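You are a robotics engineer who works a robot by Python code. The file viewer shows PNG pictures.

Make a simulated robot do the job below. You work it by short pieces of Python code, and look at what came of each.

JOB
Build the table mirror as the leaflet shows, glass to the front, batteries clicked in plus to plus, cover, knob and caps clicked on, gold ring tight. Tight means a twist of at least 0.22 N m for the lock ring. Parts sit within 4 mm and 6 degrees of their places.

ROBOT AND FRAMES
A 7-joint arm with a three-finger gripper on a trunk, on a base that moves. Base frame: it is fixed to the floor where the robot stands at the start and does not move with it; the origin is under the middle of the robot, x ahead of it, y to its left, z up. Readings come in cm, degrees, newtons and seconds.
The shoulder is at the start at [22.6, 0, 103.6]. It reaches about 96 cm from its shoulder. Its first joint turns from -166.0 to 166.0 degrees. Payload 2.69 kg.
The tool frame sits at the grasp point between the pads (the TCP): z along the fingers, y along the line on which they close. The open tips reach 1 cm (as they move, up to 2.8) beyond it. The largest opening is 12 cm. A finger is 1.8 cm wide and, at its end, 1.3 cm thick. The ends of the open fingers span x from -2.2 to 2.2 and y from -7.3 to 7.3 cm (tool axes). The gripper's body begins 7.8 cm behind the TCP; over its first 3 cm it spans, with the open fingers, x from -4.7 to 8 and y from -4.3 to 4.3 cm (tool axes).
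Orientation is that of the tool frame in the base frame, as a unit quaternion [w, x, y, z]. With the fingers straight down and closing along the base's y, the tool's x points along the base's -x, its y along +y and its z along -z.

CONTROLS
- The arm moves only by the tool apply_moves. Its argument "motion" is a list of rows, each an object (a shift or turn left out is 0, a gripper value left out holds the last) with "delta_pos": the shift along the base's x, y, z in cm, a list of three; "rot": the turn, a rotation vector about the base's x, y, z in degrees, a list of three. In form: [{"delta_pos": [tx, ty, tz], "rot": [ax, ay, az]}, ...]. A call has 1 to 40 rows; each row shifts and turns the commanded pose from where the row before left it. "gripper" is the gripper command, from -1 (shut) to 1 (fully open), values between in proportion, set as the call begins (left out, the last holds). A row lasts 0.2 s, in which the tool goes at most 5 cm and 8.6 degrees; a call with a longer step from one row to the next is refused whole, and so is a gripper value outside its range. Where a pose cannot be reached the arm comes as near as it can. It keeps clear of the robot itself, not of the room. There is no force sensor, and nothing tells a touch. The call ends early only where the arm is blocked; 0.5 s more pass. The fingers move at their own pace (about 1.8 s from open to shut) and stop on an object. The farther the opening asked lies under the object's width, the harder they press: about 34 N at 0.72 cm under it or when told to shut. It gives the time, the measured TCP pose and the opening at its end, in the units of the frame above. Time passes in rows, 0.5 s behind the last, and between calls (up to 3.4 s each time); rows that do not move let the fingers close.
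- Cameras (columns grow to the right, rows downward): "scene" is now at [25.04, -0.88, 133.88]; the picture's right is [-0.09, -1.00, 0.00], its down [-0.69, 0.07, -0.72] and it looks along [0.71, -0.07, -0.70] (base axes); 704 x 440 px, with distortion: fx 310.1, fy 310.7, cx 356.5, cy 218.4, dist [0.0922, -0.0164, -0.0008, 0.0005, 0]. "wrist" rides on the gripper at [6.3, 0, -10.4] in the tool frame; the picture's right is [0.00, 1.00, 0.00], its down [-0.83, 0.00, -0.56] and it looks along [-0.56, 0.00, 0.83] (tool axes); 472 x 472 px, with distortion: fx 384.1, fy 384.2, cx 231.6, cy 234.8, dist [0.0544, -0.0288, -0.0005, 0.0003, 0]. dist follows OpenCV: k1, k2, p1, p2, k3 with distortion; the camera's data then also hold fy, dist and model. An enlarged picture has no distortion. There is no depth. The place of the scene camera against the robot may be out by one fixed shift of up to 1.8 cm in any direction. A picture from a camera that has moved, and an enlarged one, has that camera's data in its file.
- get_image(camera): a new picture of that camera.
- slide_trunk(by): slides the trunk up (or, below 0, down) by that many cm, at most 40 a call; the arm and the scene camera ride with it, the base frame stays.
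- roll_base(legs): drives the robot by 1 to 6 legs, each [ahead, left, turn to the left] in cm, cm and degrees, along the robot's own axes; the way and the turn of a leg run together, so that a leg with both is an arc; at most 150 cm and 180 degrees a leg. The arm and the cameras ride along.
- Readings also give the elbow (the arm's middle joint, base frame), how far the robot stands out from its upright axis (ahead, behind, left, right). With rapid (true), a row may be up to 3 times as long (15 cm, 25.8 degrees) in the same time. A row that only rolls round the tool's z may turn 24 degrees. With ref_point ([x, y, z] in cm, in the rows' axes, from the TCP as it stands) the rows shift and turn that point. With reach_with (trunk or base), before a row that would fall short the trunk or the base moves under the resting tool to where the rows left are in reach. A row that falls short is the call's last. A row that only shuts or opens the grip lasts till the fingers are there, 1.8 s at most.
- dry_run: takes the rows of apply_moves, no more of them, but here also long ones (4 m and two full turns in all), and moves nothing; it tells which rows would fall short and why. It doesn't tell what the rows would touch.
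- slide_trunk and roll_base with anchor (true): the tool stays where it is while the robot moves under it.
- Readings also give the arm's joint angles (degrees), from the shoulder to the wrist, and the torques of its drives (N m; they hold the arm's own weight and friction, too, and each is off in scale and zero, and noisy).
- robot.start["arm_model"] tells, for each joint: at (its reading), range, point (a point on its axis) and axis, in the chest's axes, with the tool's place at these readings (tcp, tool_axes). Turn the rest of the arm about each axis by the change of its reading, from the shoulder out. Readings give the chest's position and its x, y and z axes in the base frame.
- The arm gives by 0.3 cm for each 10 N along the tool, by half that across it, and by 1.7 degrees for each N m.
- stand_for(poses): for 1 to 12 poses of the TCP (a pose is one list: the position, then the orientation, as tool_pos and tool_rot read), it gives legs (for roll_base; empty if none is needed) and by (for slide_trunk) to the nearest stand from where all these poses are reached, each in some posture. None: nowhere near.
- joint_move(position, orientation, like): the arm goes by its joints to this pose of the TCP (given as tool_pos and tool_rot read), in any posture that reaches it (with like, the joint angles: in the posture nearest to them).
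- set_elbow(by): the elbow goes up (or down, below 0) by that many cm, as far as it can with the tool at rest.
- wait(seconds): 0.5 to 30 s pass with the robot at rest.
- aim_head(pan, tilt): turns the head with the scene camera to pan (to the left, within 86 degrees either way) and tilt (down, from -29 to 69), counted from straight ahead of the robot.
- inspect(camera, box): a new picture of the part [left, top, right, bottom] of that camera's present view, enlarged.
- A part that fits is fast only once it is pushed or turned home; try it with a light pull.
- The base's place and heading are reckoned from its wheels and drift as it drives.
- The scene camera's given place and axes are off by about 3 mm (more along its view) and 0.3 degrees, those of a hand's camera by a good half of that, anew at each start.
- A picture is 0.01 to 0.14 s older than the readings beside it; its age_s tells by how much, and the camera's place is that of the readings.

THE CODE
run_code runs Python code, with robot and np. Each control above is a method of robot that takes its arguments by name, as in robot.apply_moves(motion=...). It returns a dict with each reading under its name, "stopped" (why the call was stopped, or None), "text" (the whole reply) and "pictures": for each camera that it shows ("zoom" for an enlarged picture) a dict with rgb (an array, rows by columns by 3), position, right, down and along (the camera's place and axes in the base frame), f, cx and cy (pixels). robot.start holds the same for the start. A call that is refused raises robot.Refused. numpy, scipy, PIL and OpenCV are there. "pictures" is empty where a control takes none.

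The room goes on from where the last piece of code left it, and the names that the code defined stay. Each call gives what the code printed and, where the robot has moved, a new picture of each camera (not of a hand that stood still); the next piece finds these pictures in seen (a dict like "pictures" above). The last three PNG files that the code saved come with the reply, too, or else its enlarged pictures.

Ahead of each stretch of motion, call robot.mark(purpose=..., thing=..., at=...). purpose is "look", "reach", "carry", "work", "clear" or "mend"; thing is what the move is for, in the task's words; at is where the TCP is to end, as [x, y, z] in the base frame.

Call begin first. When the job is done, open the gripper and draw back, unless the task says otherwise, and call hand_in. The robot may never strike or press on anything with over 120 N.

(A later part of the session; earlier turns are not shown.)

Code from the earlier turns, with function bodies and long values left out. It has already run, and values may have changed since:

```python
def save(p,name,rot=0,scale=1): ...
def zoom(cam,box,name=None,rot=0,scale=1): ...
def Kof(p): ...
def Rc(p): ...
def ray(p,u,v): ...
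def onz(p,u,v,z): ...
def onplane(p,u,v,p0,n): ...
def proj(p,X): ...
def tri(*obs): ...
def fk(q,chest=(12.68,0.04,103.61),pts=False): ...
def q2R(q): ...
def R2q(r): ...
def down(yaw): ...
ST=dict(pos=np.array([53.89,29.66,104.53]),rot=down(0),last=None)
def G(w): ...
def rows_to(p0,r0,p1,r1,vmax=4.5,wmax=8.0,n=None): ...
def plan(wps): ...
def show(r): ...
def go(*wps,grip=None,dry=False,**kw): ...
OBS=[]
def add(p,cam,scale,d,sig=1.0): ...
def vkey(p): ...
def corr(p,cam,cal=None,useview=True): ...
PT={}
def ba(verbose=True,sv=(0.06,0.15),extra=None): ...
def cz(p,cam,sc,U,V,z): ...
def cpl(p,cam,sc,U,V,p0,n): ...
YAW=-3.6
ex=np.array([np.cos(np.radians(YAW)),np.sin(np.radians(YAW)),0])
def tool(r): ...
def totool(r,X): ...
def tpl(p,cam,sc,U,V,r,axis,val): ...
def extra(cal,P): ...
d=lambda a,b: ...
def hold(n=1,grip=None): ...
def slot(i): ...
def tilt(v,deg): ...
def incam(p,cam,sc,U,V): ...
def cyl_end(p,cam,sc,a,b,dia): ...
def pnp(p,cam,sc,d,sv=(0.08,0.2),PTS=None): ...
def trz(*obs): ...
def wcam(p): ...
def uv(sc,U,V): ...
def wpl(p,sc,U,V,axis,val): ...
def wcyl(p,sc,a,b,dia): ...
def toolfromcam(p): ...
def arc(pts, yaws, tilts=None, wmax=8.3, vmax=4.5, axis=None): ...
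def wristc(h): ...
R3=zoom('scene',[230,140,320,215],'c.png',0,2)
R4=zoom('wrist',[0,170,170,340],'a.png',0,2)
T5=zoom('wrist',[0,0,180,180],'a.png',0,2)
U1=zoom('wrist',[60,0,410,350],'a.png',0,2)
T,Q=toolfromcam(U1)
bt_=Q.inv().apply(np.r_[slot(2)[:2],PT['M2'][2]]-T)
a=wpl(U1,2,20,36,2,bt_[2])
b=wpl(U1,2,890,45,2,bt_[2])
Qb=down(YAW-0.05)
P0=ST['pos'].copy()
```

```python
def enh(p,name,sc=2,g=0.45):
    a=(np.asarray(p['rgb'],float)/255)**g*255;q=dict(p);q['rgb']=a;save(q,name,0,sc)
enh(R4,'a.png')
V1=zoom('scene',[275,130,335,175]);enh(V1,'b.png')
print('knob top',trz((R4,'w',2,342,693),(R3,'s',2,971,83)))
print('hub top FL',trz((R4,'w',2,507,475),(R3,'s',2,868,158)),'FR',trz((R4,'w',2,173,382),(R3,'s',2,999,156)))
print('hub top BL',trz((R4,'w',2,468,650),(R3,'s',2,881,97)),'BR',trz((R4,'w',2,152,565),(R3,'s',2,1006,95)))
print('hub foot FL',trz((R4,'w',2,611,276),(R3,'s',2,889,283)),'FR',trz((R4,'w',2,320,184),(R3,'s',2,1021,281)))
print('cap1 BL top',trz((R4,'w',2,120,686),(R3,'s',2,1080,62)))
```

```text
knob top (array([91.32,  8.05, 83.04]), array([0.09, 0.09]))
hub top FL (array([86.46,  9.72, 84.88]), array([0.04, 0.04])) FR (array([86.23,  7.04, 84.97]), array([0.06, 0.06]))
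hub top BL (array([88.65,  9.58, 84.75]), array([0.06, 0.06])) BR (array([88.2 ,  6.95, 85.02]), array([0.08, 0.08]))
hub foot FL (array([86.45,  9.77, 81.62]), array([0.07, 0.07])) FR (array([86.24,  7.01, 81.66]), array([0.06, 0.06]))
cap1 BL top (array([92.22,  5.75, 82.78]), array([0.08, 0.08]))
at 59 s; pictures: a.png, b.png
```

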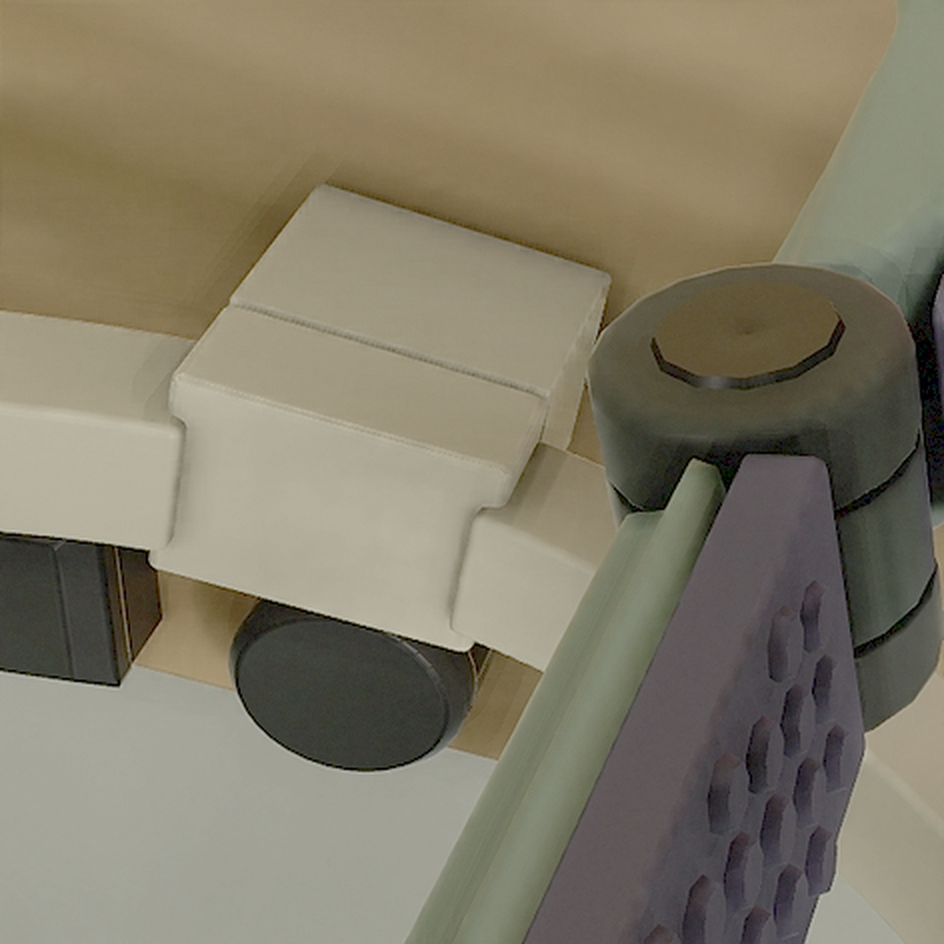

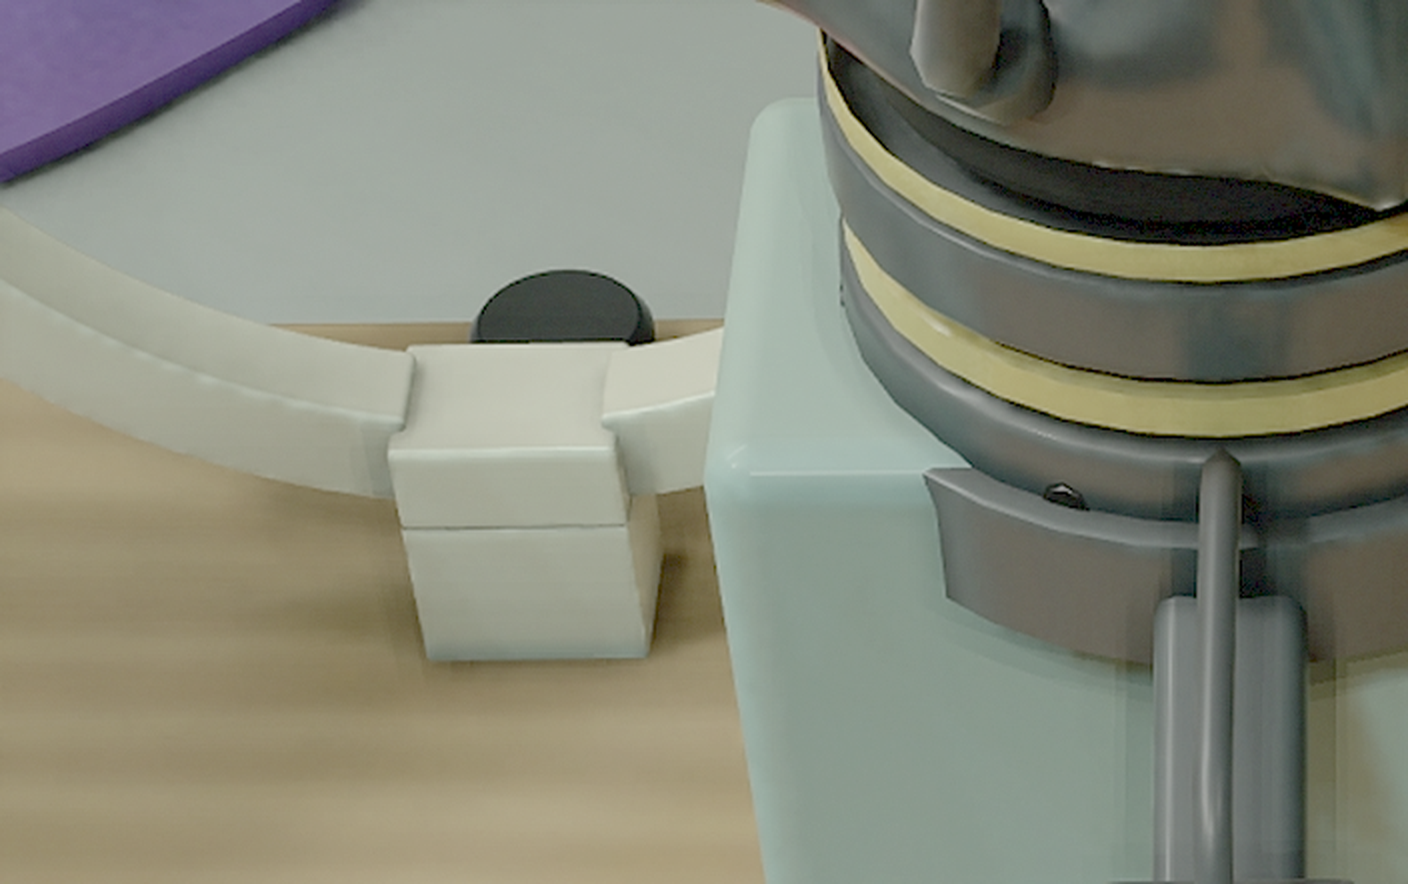

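```python
Qk=down(-35)
up=ST['pos']+[0,0,2.2];save_=dict(ST);ST['pos']=up
w=arc([[72,3,93.2],[82,7.5,93.5],[89.5,8,92.3],[91.1,8,89.0]],(YAW,-35),vmax=4.0);ST.update(save_)
go((up,None,dict(n=2)),*w,([91.1,8,85.3],None),dry=True)
```

```text
every row is in reach
at 59 s; pictures: scene, wrist
```

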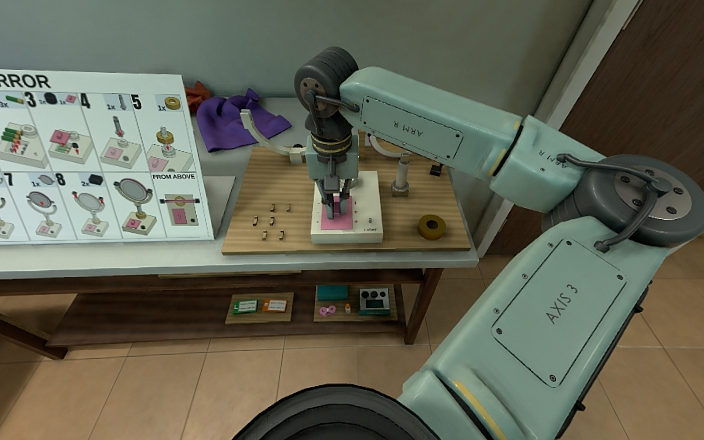

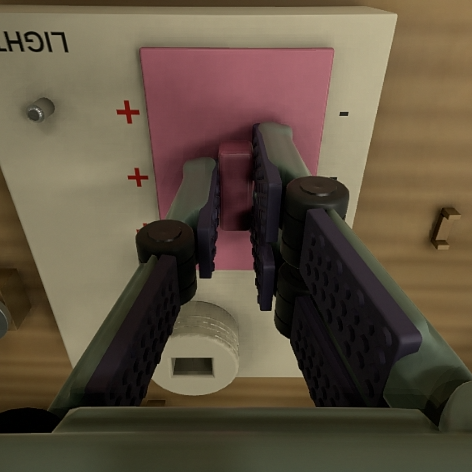

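```python
robot.mark(purpose='clear',thing='cover',at=ST['pos'].tolist())
r=hold(1,grip=2.8)
robot.mark(purpose='reach',thing='knob',at=[91.1,8,89.0])
r=go((up,None,dict(n=2)),*w)
H18=r;W18=seen['wrist']
V2=zoom('wrist',[90,20,370,300]);enh(V2,'a.png',2,0.6)
V3=zoom('scene',[265,120,345,180]);enh(V3,'b.png',2,0.6)
V4=zoom('scene',[295,170,385,245],'c.png',0,2)
```

```text
t 60.2 pos [66.43, -0.77, 88.34] err [-0.07  0.05 -0.08] roterr [-0.11  0.   -0.13] grip 2.8 stopped None
  q [58.9, 95.7, -80.8, 114.8, -81.0, 95.8, -119.4] tq [-0.1, 13.67, 7.82, -0.63, -0.01, -0.11, 0.0] elbow [43.94, -28.83, 107.64] chest [12.66, 0.01, 103.39]
t 62.7 pos [91.05, 7.91, 88.82] err [-0.05 -0.09 -0.18] roterr [ 0.07  0.22 -0.17] grip 2.8 stopped None
  q [15.1, 97.8, -89.8, 43.0, -84.6, 96.0, -116.7] tq [0.03, 22.37, 5.23, -0.23, 0.01, -0.2, 0.03] elbow [57.96, -5.74, 108.36] chest [12.65, 0.01, 103.39]
at 63 s; pictures: scene, wrist, a.png, b.png, c.png
```

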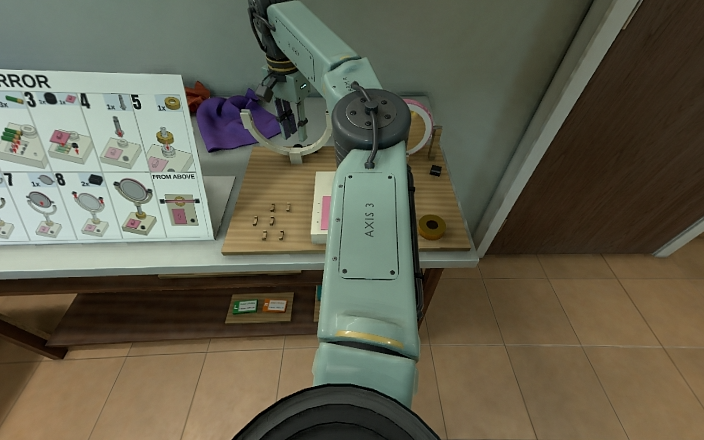

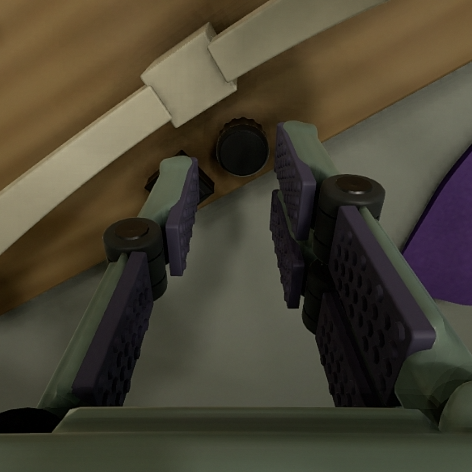

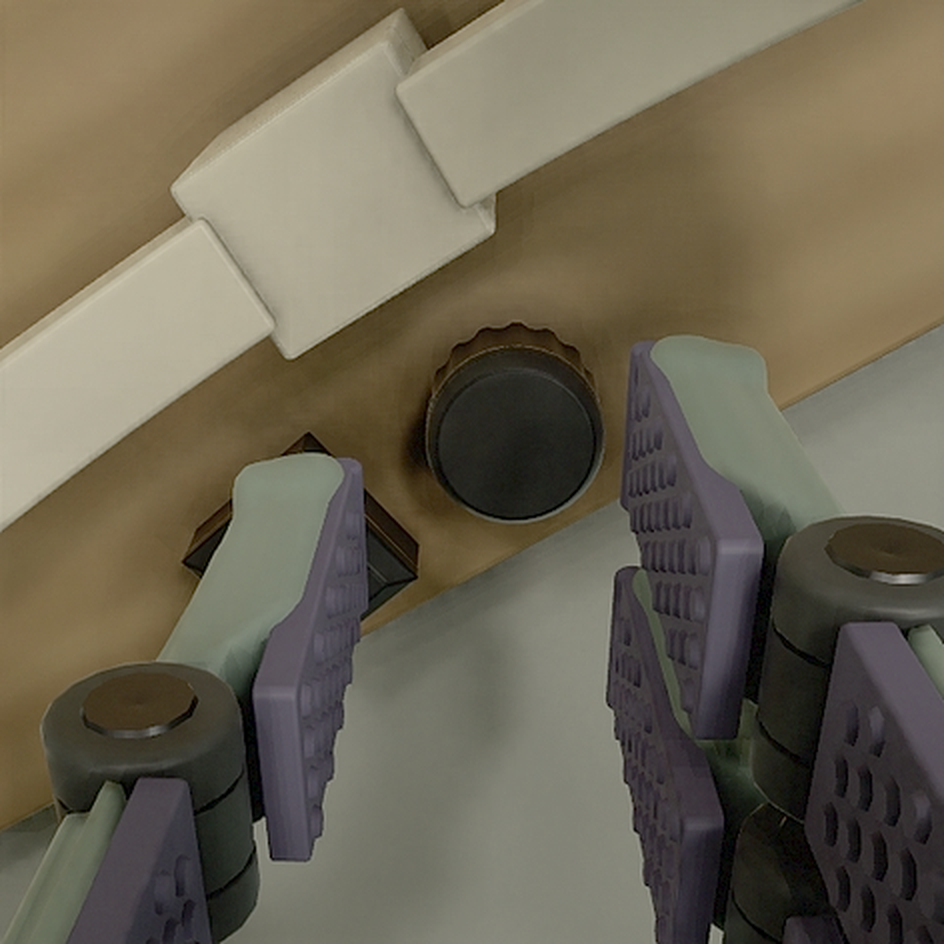

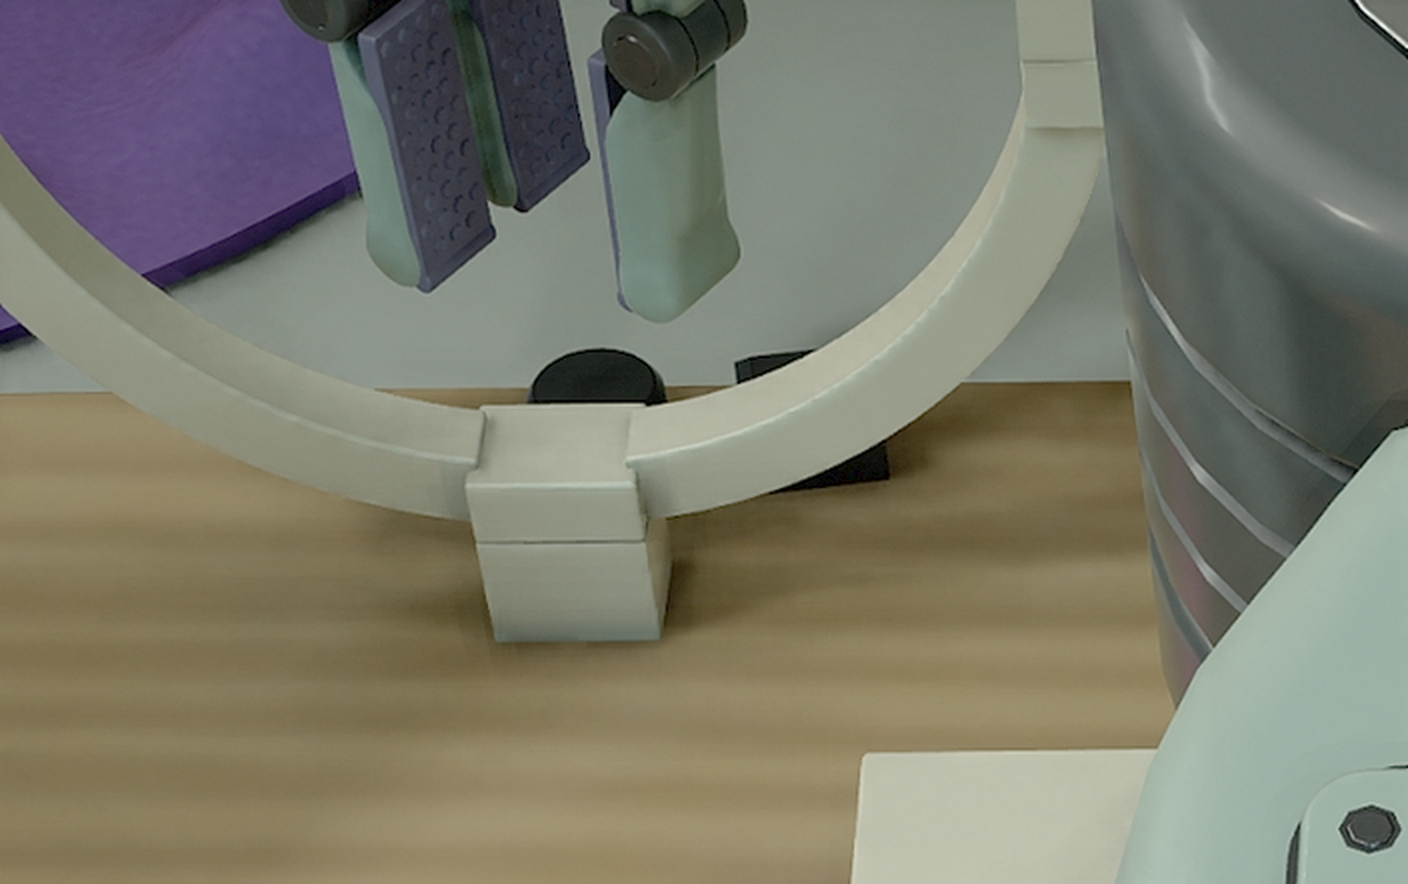

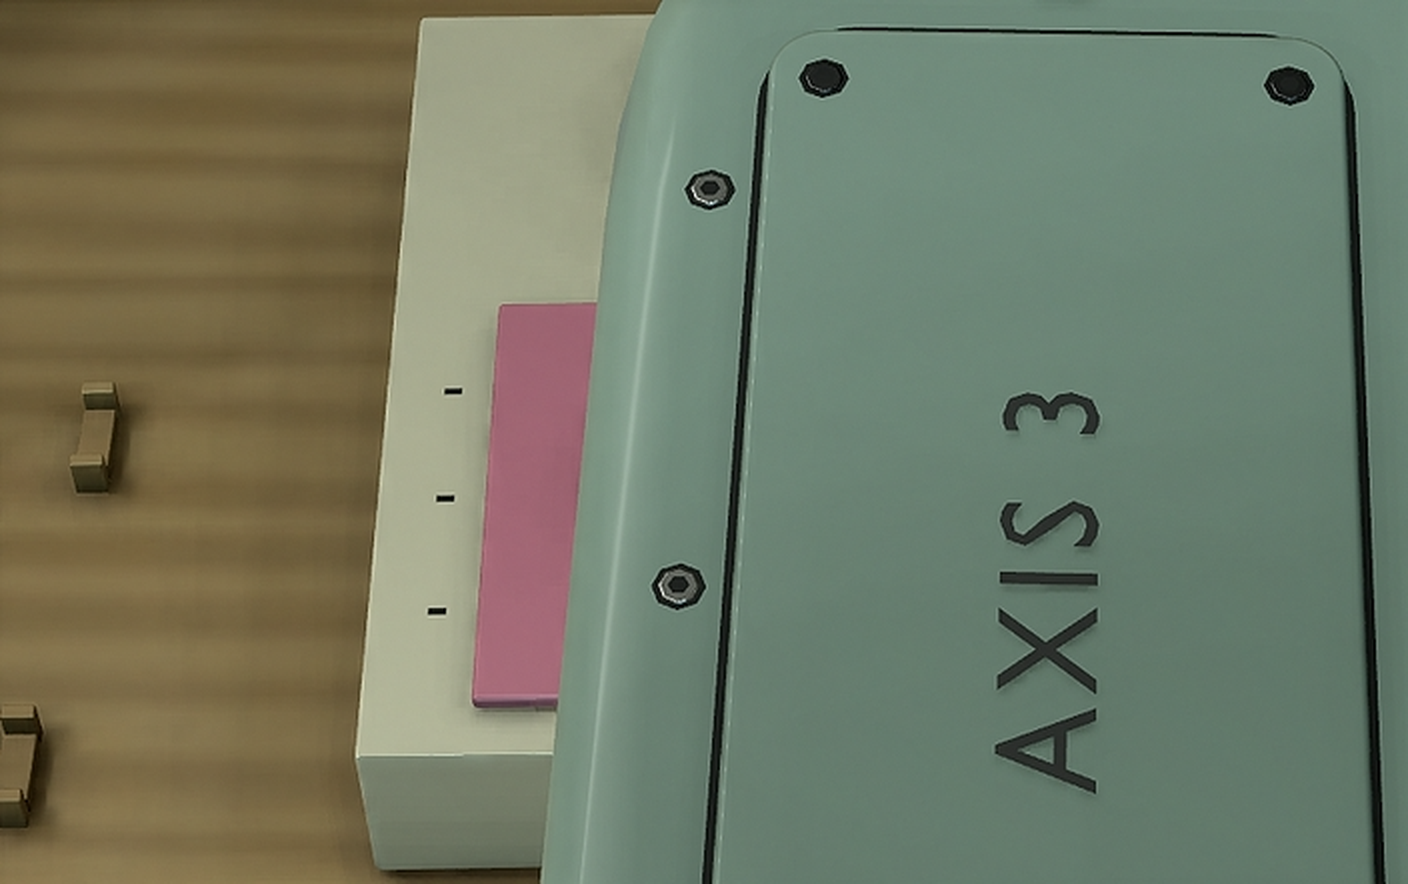

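```python
add(V2,'w',2,dict(hubFL=(401,8),hubFR=(171,190),hubBL=(496,231),hubBR=(290,360),knob=(516,445),c1BL=(417,577)),1.0)
add(R4,'w',2,dict(hubFL=(507,475),hubFR=(173,382),hubBL=(468,650),hubBR=(152,565),knob=(342,693),c1BL=(120,686),ftFL=(611,276),ftFR=(320,184)),1.5)
add(R3,'s',2,dict(hubFL=(867,158),hubFR=(999,156),hubBL=(880,97),hubBR=(1006,95),c1BL=(1080,62),BL=(1183,373),M3=(1214,748),M2=(1206,856),ftFL=(889,283),ftFR=(1021,281)),1.5)
add(V3,'s',2,dict(hubFL=(466,486),hubFR=(635,484),hubBL=(481,407),hubBR=(644,405),knob=(596,386),c1BL=(735,364),BL=(862,755),ftFL=(495,641),ftFR=(660,639)),1.5)
ba(False,extra=extra)
for n in 'hubFL hubFR hubBL hubBR knob c1BL ftFL ftFR M2 pin'.split(): print(n,PT[n])
T,Q=toolfromcam(V2);print(T,ST['pos'],(Q*ST['rot'].inv()).as_rotvec(degrees=True))
for n in 'hubBL hubBR knob c1BL'.split(): print(n,Q.inv().apply(PT[n]-T))
zk=Q.inv().apply(PT['knob']-T)[2];zb=T[2]-81.68
print('knob top',[wpl(V2,2,*p,2,zk) for p in((438,445),(594,445),(516,369),(516,519))])
print('knob body',[wpl(V2,2,*p,2,zk+0.3) for p in((426,433),(604,433))],'foot',wpl(V2,2,515,323,2,zb))
print('cap foot',[wpl(V2,2,*p,2,zb) for p in((308,432),(419,543),(196,529))])
print('cap top',[wpl(V2,2,*p,2,zb-1.1) for p in((417,577),(182,561))])
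```

```text
outlier skFL s [-2.43  0.79]
  outlier skFR s [0.51 2.33]
  outlier b3plus s [-2.03 -0.2 ]
  outlier bayFR s [ 1.39 -1.77]
  outlier b1plus w [-4.44  1.66]
  outlier P1 w [-0.6  -1.55]
  outlier hubFL w [-7.87  2.55]
  outlier hubFL w [ 5.72 -0.21]
  outlier hubFL s [-4.23  0.27]
  outlier hubFL s [-4.69 -0.27]
cost 95.32171716662197 w [-0.16  0.01 -0.22  0.06  0.   -0.07] s [-0.04 -0.03  0.07  0.05  0.06 -0.26  0.42 -0.44 -0.26]
hubFL [86.13  9.91 85.17]
hubFR [86.16  7.07 85.01]
hubBL [88.46  9.63 84.93]
hubBR [88.27  6.94 84.97]
knob [91.17  8.11 83.21]
c1BL [92.14  5.79 82.85]
ftFL [86.31  9.82 81.77]
ftFR [86.13  7.06 81.77]
M2 [66.81  2.95 85.02]
pin [63.49 -7.26 85.96]
[90.91  7.87 88.89] [91.1  8.  89. ] [0.11 0.19 0.2 ]
hubBL [3.01 0.05 3.97]
hubBR [ 1.62 -2.27  3.93]
knob [-0.1   0.34  5.68]
c1BL [-2.21 -1.01  6.03]
knob top [array([-0.1 , -0.68,  5.68]), array([-0.1 ,  1.36,  5.68]), array([0.91, 0.32, 5.68]), array([-1.16,  0.36,  5.68])]
knob body [array([-0.05, -0.85,  5.98]), array([-0.05,  1.52,  5.98])] foot [1.04 0.34 7.21]
cap foot [array([-0.52, -2.59,  7.21]), array([-2.26, -1.04,  7.21]), array([-2.04, -4.36,  7.21])]
cap top [array([-2.26, -1.03,  6.11]), array([-2.01, -4.36,  6.11])]
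at 63 s; pictures: none, as the robot has not moved
```

```python
OBS[:]=[o for o in OBS if not(o[0]=='hubFL' and o[1] is V2)]
Qk=down(-41)
P=ST['pos']+ST['rot'].apply([-0.08,0.34,4.02]);print(P)
robot.mark(purpose='reach',thing='knob',at=P.tolist())
r=go((P+[0,0,2.0],Qk,dict(n=2)),(P,Qk,dict(n=4)))
H19=r
V5=zoom('wrist',[100,40,380,320]);enh(V5,'a.png',2,0.6)
V6=zoom('scene',[265,120,345,180]);enh(V6,'b.png',2,0.6)
```

```text
[91.36  8.23 84.98]
t 64.2 pos [91.39, 8.12, 84.89] err [ 0.03 -0.11 -0.09] roterr [ 0.15  0.07 -0.11] grip 2.8 stopped None
  q [14.9, 94.8, -91.1, 43.2, -85.7, 92.8, -110.6] tq [0.26, 22.21, 4.73, 0.36, 0.02, -0.18, -0.01] elbow [57.92, -5.92, 106.37] chest [12.66, 0.01, 103.38]
at 64 s; pictures: scene, wrist, a.png, b.png
```

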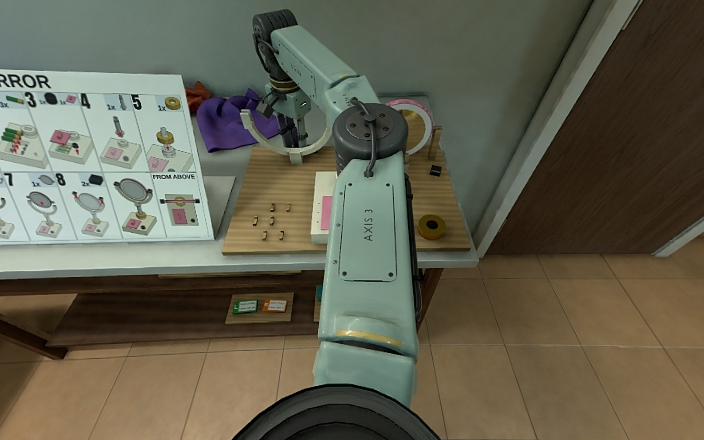

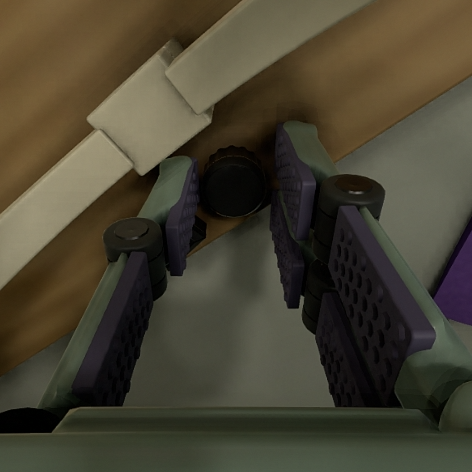

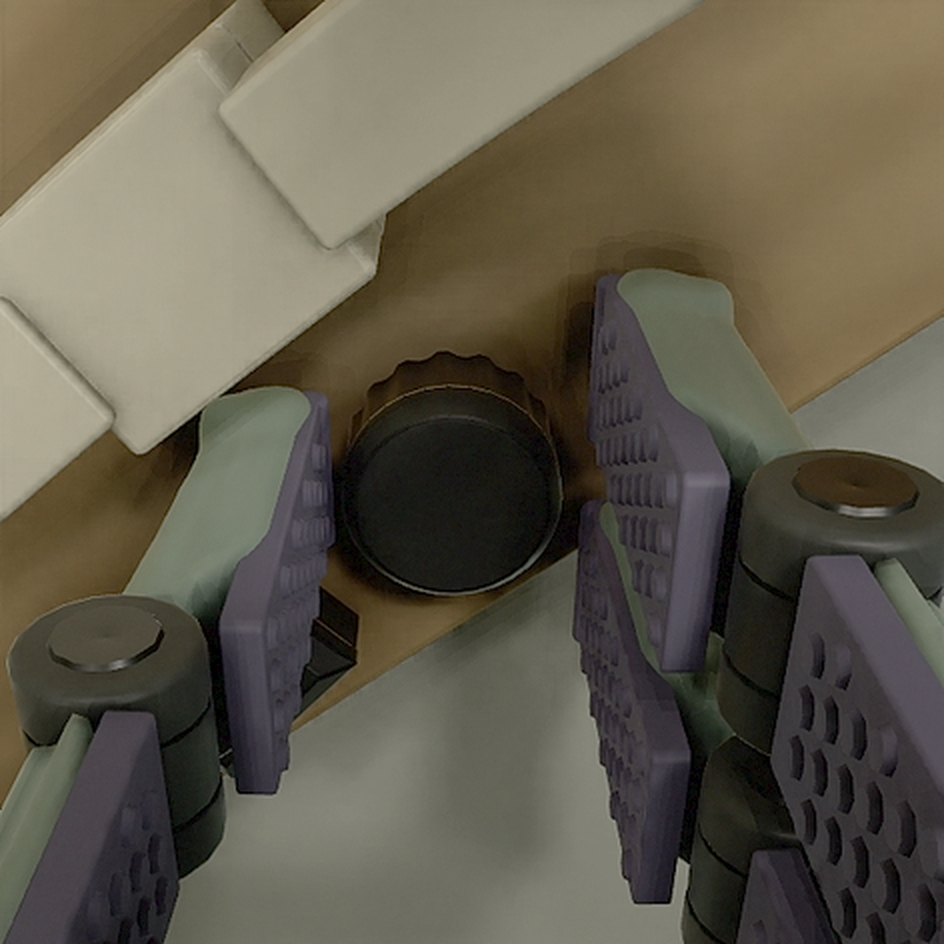

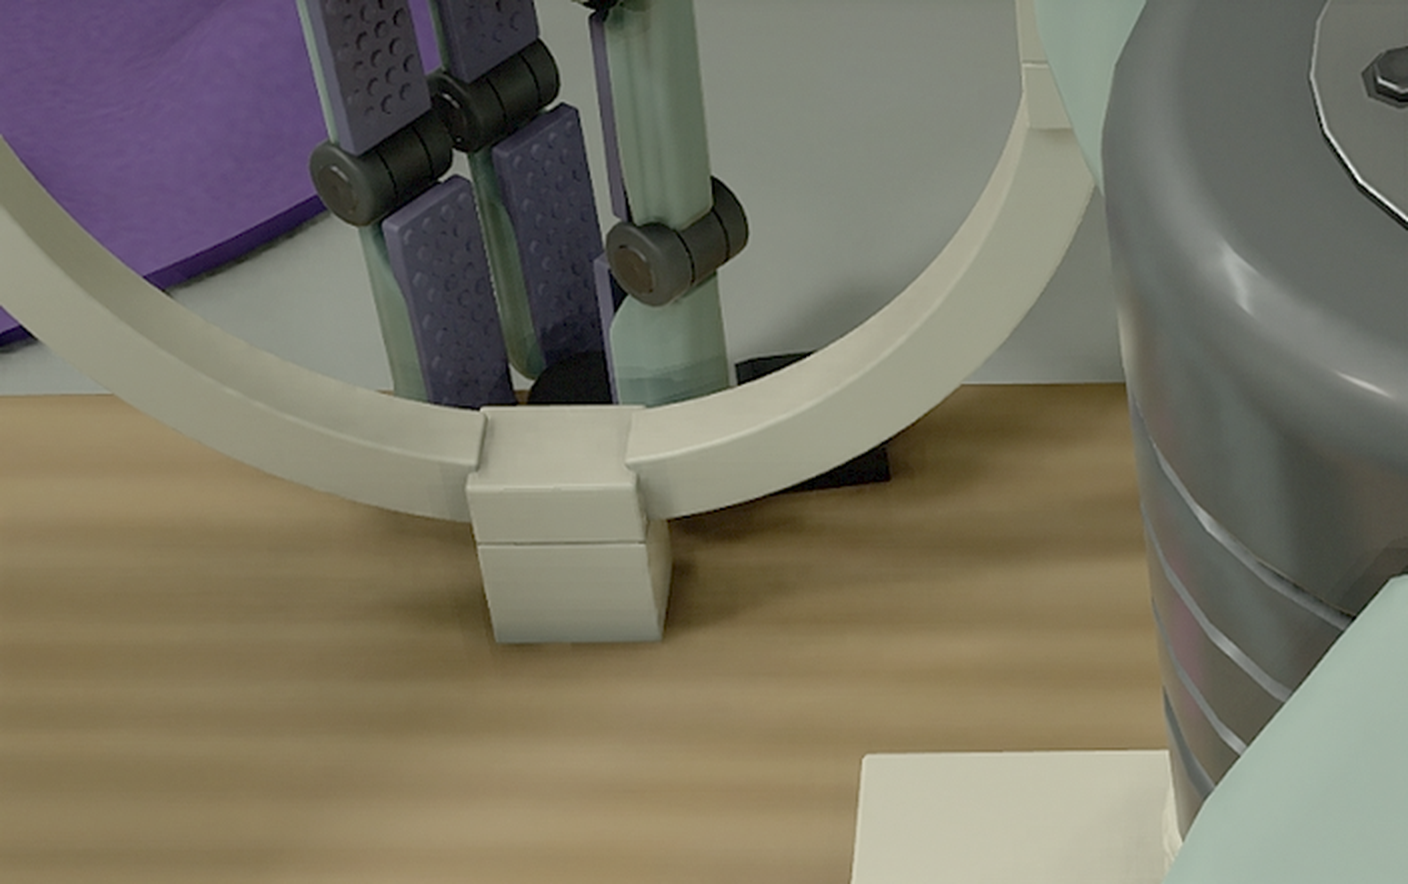

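```python
robot.mark(purpose='reach',thing='knob',at=ST['pos'].tolist())
r=hold(1,grip=1.3)
V7=zoom('wrist',[100,40,380,320]);enh(V7,'c.png',2,0.6)
assert 2.0<r['grip_width']<2.6
P=np.array([PT['pin'][0]+0.08,PT['pin'][1]+0.02,90.3])
up=ST['pos']+[0,0,5.0];save_=dict(ST);ST['pos']=up
w=arc([[89.5,8.1,92.6],[81,7,93.6],[68,-3,92.8],[64,-6.8,91.4],P],(-41,YAW),vmax=4.0);ST.update(save_)
robot.mark(purpose='carry',thing='knob',at=P.tolist())
r=go((up,None,dict(n=3)),*w)
H20=r;W20=seen['wrist']
X2=zoom('wrist',[130,50,430,350]);enh(X2,'a.png',2,0.7)
X3=zoom('scene',[330,185,400,245]);enh(X3,'b.png',2,0.7)
```

```text
t 64.9 pos [91.38, 8.12, 84.88] err [ 0.02 -0.11 -0.1 ] roterr [ 0.15  0.07 -0.11] grip 2.32 stopped None
  q [14.9, 94.8, -91.1, 43.2, -85.7, 92.8, -110.6] tq [-0.53, 23.06, 5.41, -0.03, 0.02, -0.12, 0.05] elbow [57.92, -5.92, 106.37] chest [12.66, 0.01, 103.38]
t 67.8 pos [63.57, -7.21, 90.27] err [ 0.    0.03 -0.03] roterr [ 0.    0.   -0.18] grip 2.32 stopped None
  q [70.1, 98.0, -78.5, 118.4, -77.4, 96.2, -126.3] tq [-0.32, 13.49, 7.05, -1.5, 0.02, -0.05, 0.13] elbow [37.98, -32.24, 109.32] chest [12.66, 0.04, 103.53]
at 68 s; pictures: scene, wrist, c.png, a.png, b.png
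```

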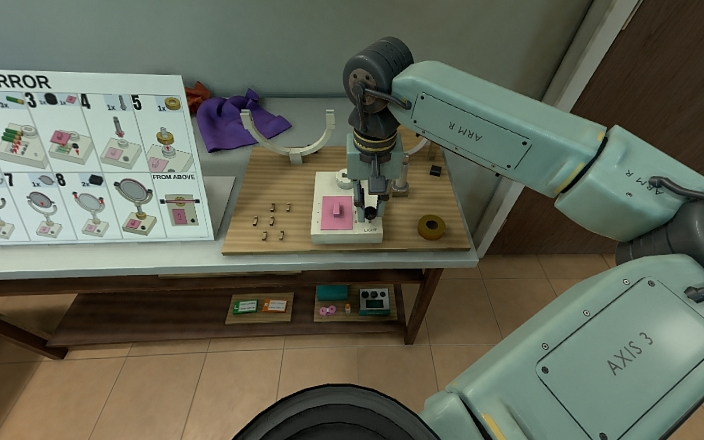

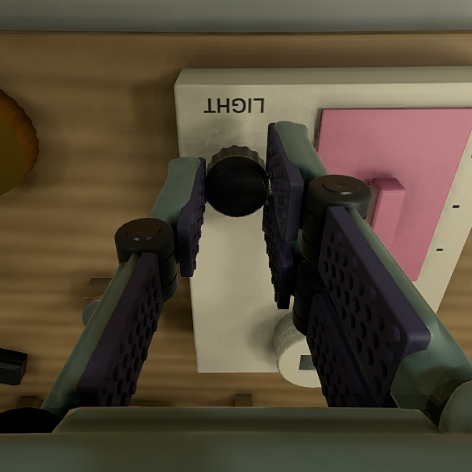

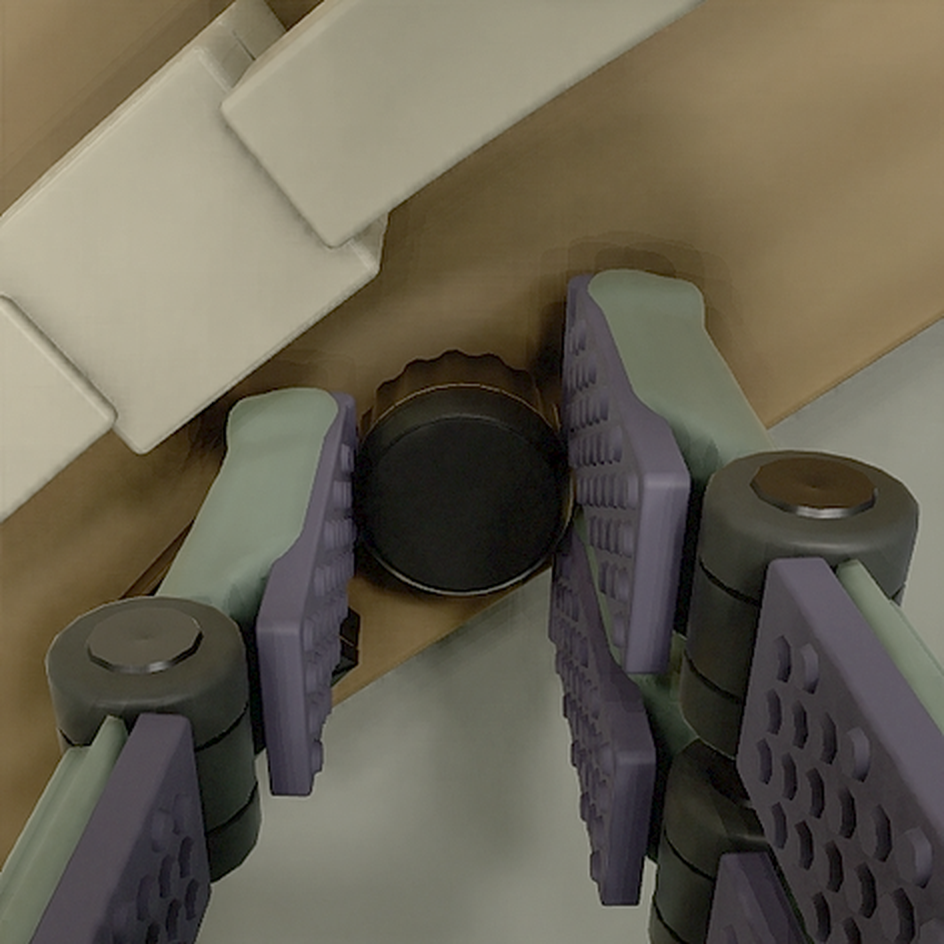

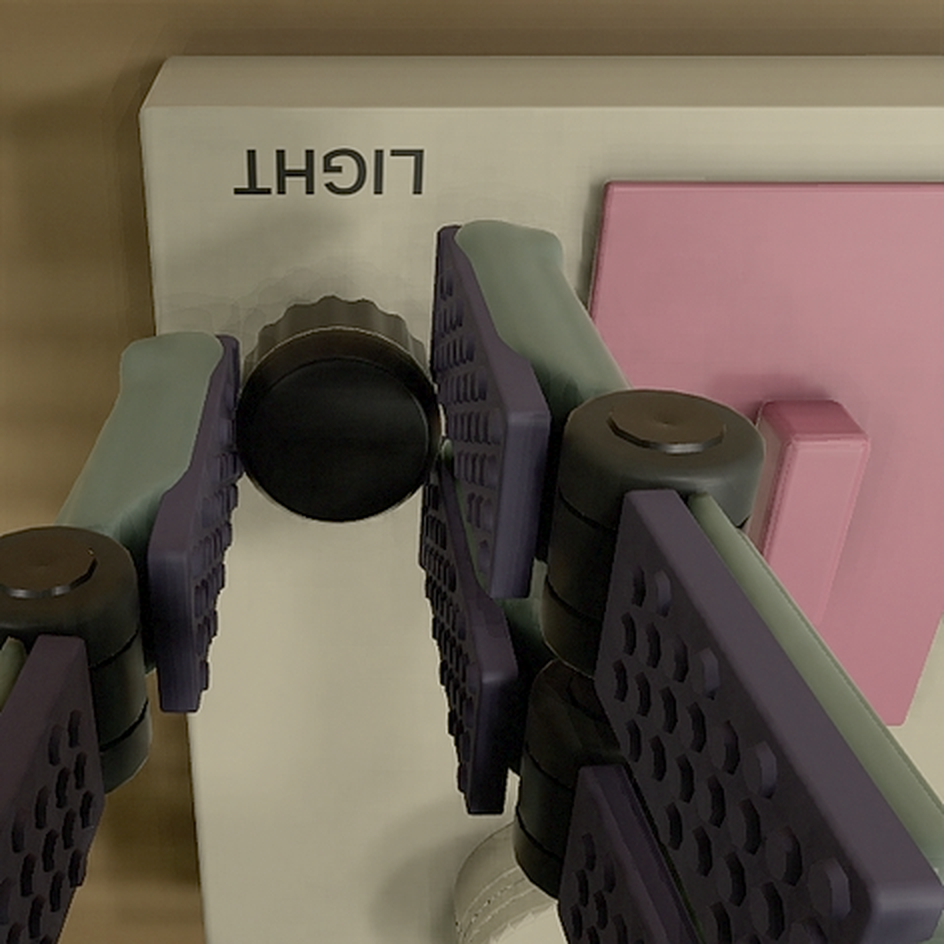

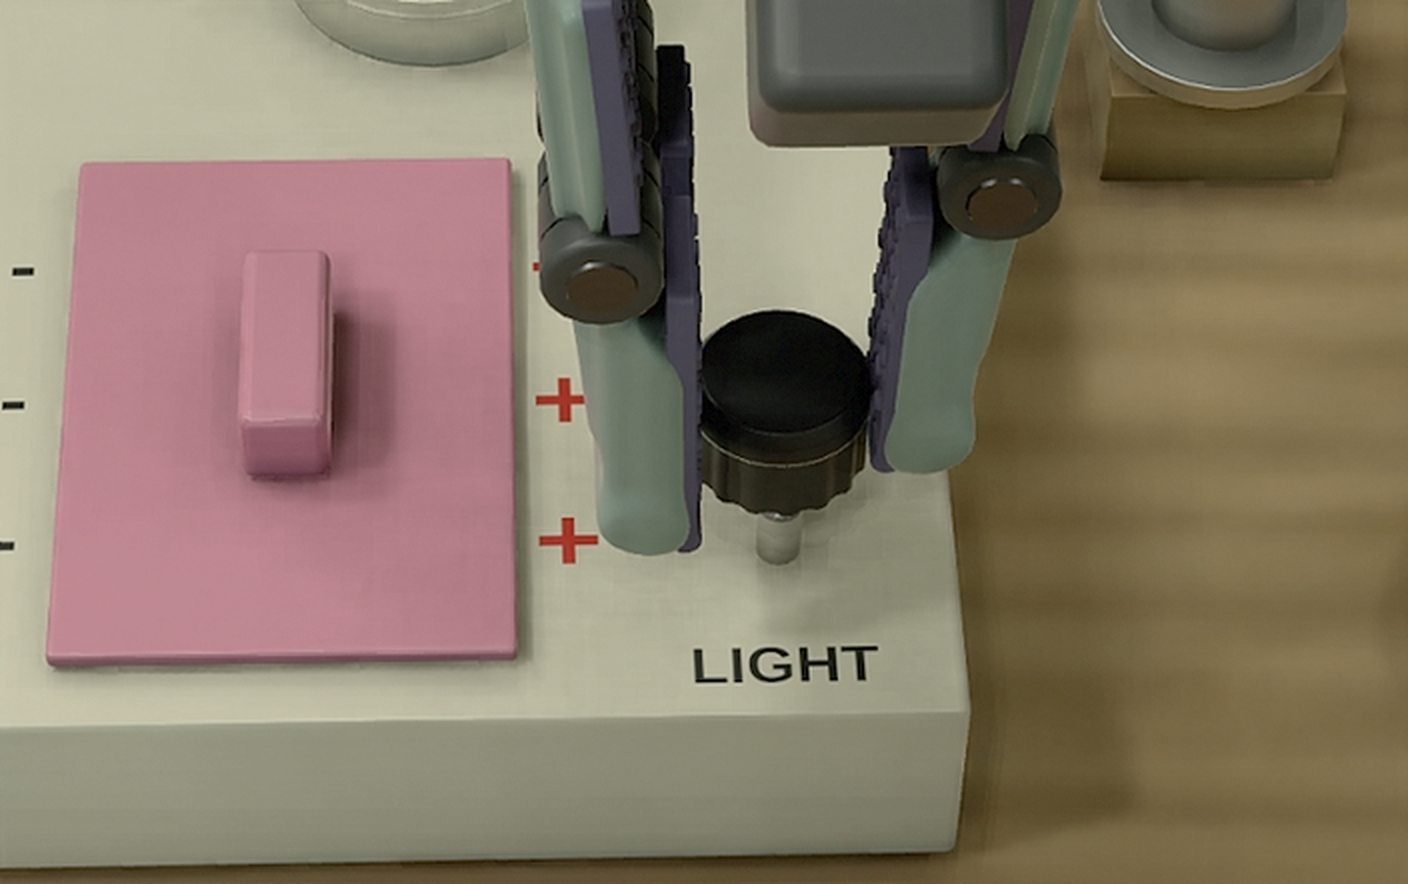

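```python
X4=zoom('wrist',[352,140,472,260],'a.png',0,2)
X5=zoom('wrist',[170,300,330,410],'b.png',0,2)
X6=zoom('wrist',[0,70,140,210],'c.png',0,2)
X7=zoom('wrist',[0,265,145,410])
```

```text
at 68 s; pictures: a.png, b.png, c.png
```

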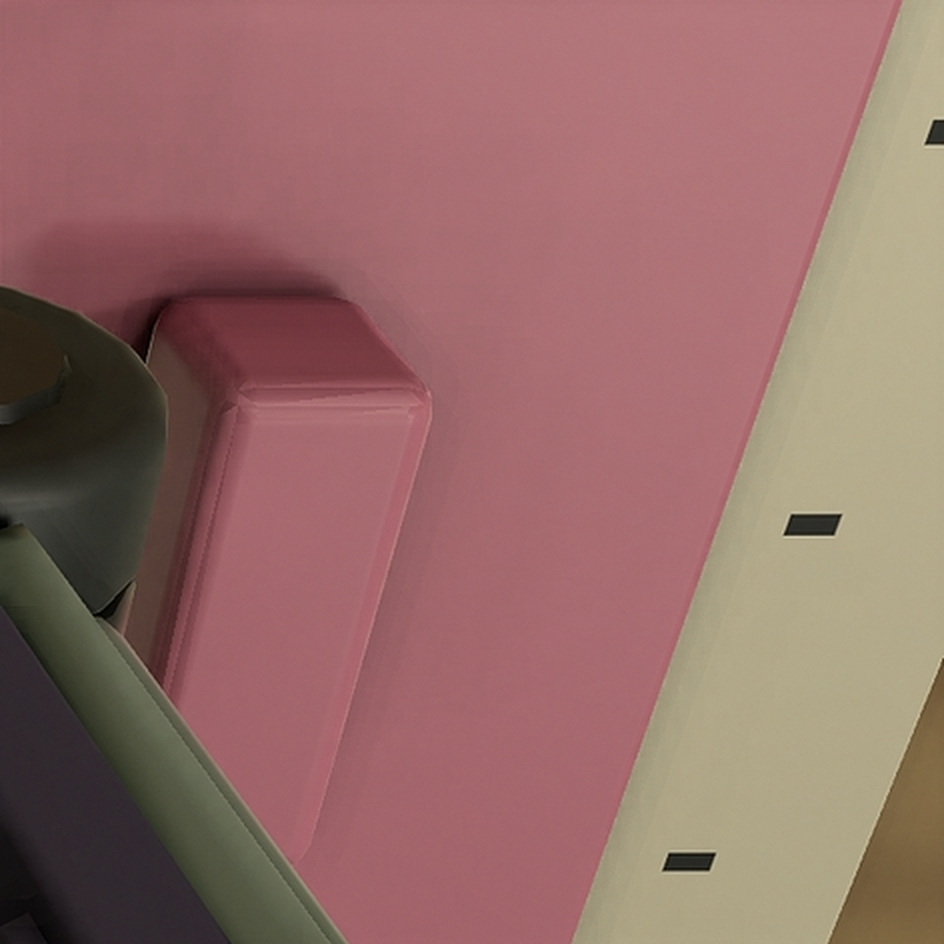

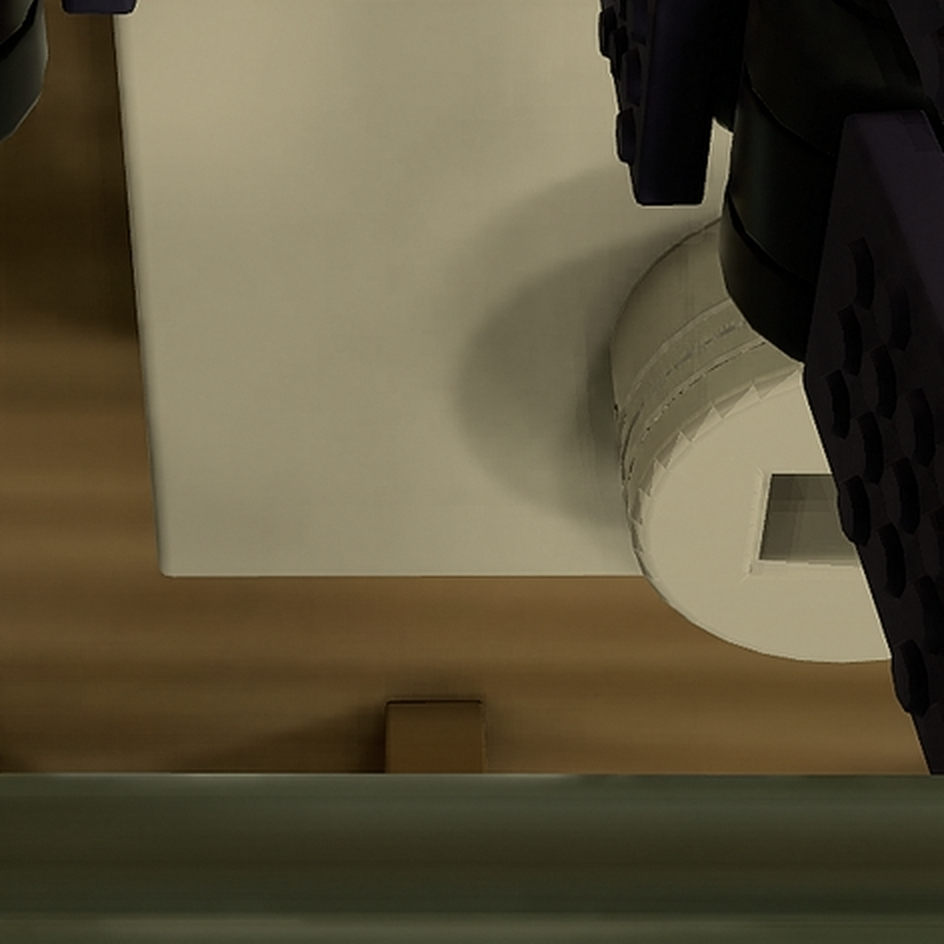

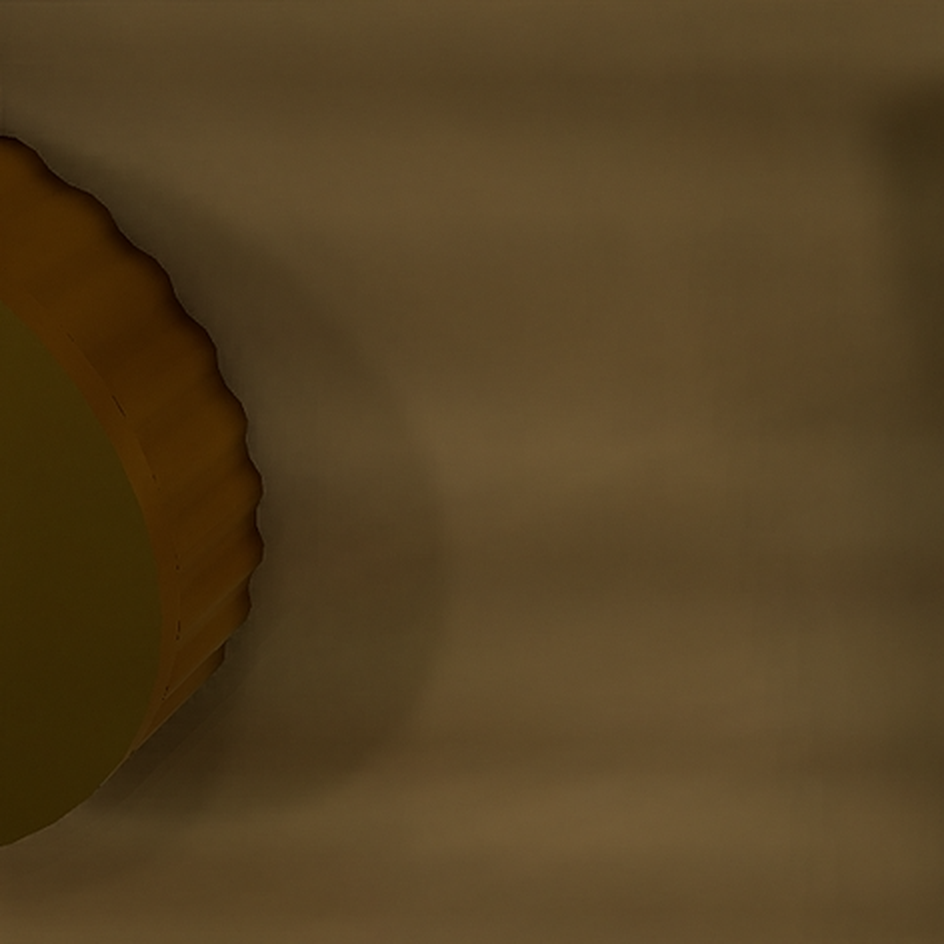

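```python
add(T5,'w',2,dict(Lc=(437,155),Lt=(452,248),Tt=(90,248),Tf=(94,154)),1.0)
add(X2,'w',2,dict(Lc=(424,150),Lt=(422,194),Tt=(234,194),Tf=(247,150),FR=(139,110)),0.8)
add(X3,'s',2,dict(Lc=(695,683),Lt=(694,649),Tt=(878,646),Tf=(860,681),P1=(568.5,541),P2=(564,399),M2=(13,405),M3=(23,271),FR=(969,713)),1.0)
add(X4,'w',2,dict(M2=(813,524.5),M3=(689.5,861.5)),1.0)
add(X5,'w',2,dict(BR=(163,575),skBR=(748,574),skFR=(755,469)),1.5)
add(X2,'w',2,dict(kH=(338,442)),1.0);add(X3,'s',2,dict(kH=(786,372)),1.5)
ba(False,extra=extra)
T,Q=toolfromcam(X2);print(T,ST['pos'],(Q*ST['rot'].inv()).as_rotvec(degrees=True))
for n in 'pin kH Lc'.split(): print(n,PT[n],Q.inv().apply(PT[n]-T))
for z in (1.5,1.65,1.8):
    X=np.array([wpl(V7,2,*p,2,z) for p in((466,416),(466,590),(366,505),(566,505))]);print(z,X[:2].mean(0),X[2:].mean(0),X[0,0]-X[1,0],X[3,1]-X[2,1])
print([wpl(V7,2,466,384,2,z) for z in(2.0,2.1,2.2)],[wpl(V7,2,460,351,2,z) for z in(3.1,3.2,3.3)])
print('scene',[Q.inv().apply(cpl(X3,'s',2,*p,T+Q.apply([1.17,0,0]),ex)-T) for p in((787,464),(785,514))])
```

```text
outlier skFL s [-2.44  0.82]
  outlier skFR s [0.78 2.5 ]
  outlier b3plus s [-2.   -0.22]
  outlier bayFR s [ 1.37 -1.72]
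  outlier b1plus w [-4.39  1.68]
  outlier P1 w [-0.59 -1.51]
  outlier Tf s [ 2.2  -0.55]
cost 75.04383973300716 w [-0.16  0.01 -0.23  0.03 -0.02 -0.01] s [-0.05 -0.06  0.09 -0.02  0.14 -0.25  0.4  -0.38 -0.17]
[63.5  -7.2  90.37] [63.57 -7.24 90.3 ] [-0.01 -0.01 -0.04]
pin [63.46 -7.28 85.96] [ 0.03 -0.08  4.41]
kH [63.51 -7.2  88.53] [-0.01  0.    1.84]
Lc [61.26 -5.92 85.  ] [2.32 1.13 5.37]
1.5 [0.16 0.06 1.5 ] [0.18 0.06 1.5 ] 2.010202301310052 2.069319032869337
1.65 [0.08 0.06 1.65] [0.1  0.06 1.65] 2.0351457544612854 2.0949960318050618
1.8 [0.   0.06 1.8 ] [0.02 0.06 1.8 ] 2.060089207612517 2.120673030740787
[array([1.3 , 0.06, 2.  ]), array([1.26, 0.06, 2.1 ]), array([1.21, 0.06, 2.2 ])] [array([1.23, 0.  , 3.1 ]), array([1.19, 0.01, 3.2 ]), array([1.16, 0.01, 3.3 ])]
scene [array([ 1.17, -0.02,  2.29]), array([ 1.17, -0.04,  3.29])]
at 68 s; pictures: none, as the robot has not moved
```

```python
P0=ST['pos']+ST['rot'].apply([0.02,-0.09,0])
robot.mark(purpose='carry',thing='knob',at=(P0+[0,0,-1.7]).tolist())
r=go((P0+[0,0,-0.8],None,dict(n=2)),(P0+[0,0,-1.7],None,dict(n=4)))
Y1=zoom('wrist',[130,50,430,350]);enh(Y1,'a.png',2,0.7)
Y2=zoom('scene',[330,185,400,245]);enh(Y2,'b.png',2,0.7)
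```

```text
t 69.3 pos [63.62, -7.32, 88.44] err [ 0.08  0.01 -0.16] roterr [0.01 0.23 0.05] grip 2.32 stopped None
  q [70.3, 96.7, -80.6, 119.1, -79.4, 95.0, -126.7] tq [-0.06, 13.15, 7.93, -1.61, -0.36, -0.43, 0.12] elbow [37.78, -32.38, 108.24] chest [12.68, 0.02, 103.5]
at 69 s; pictures: scene, wrist, a.png, b.png
```

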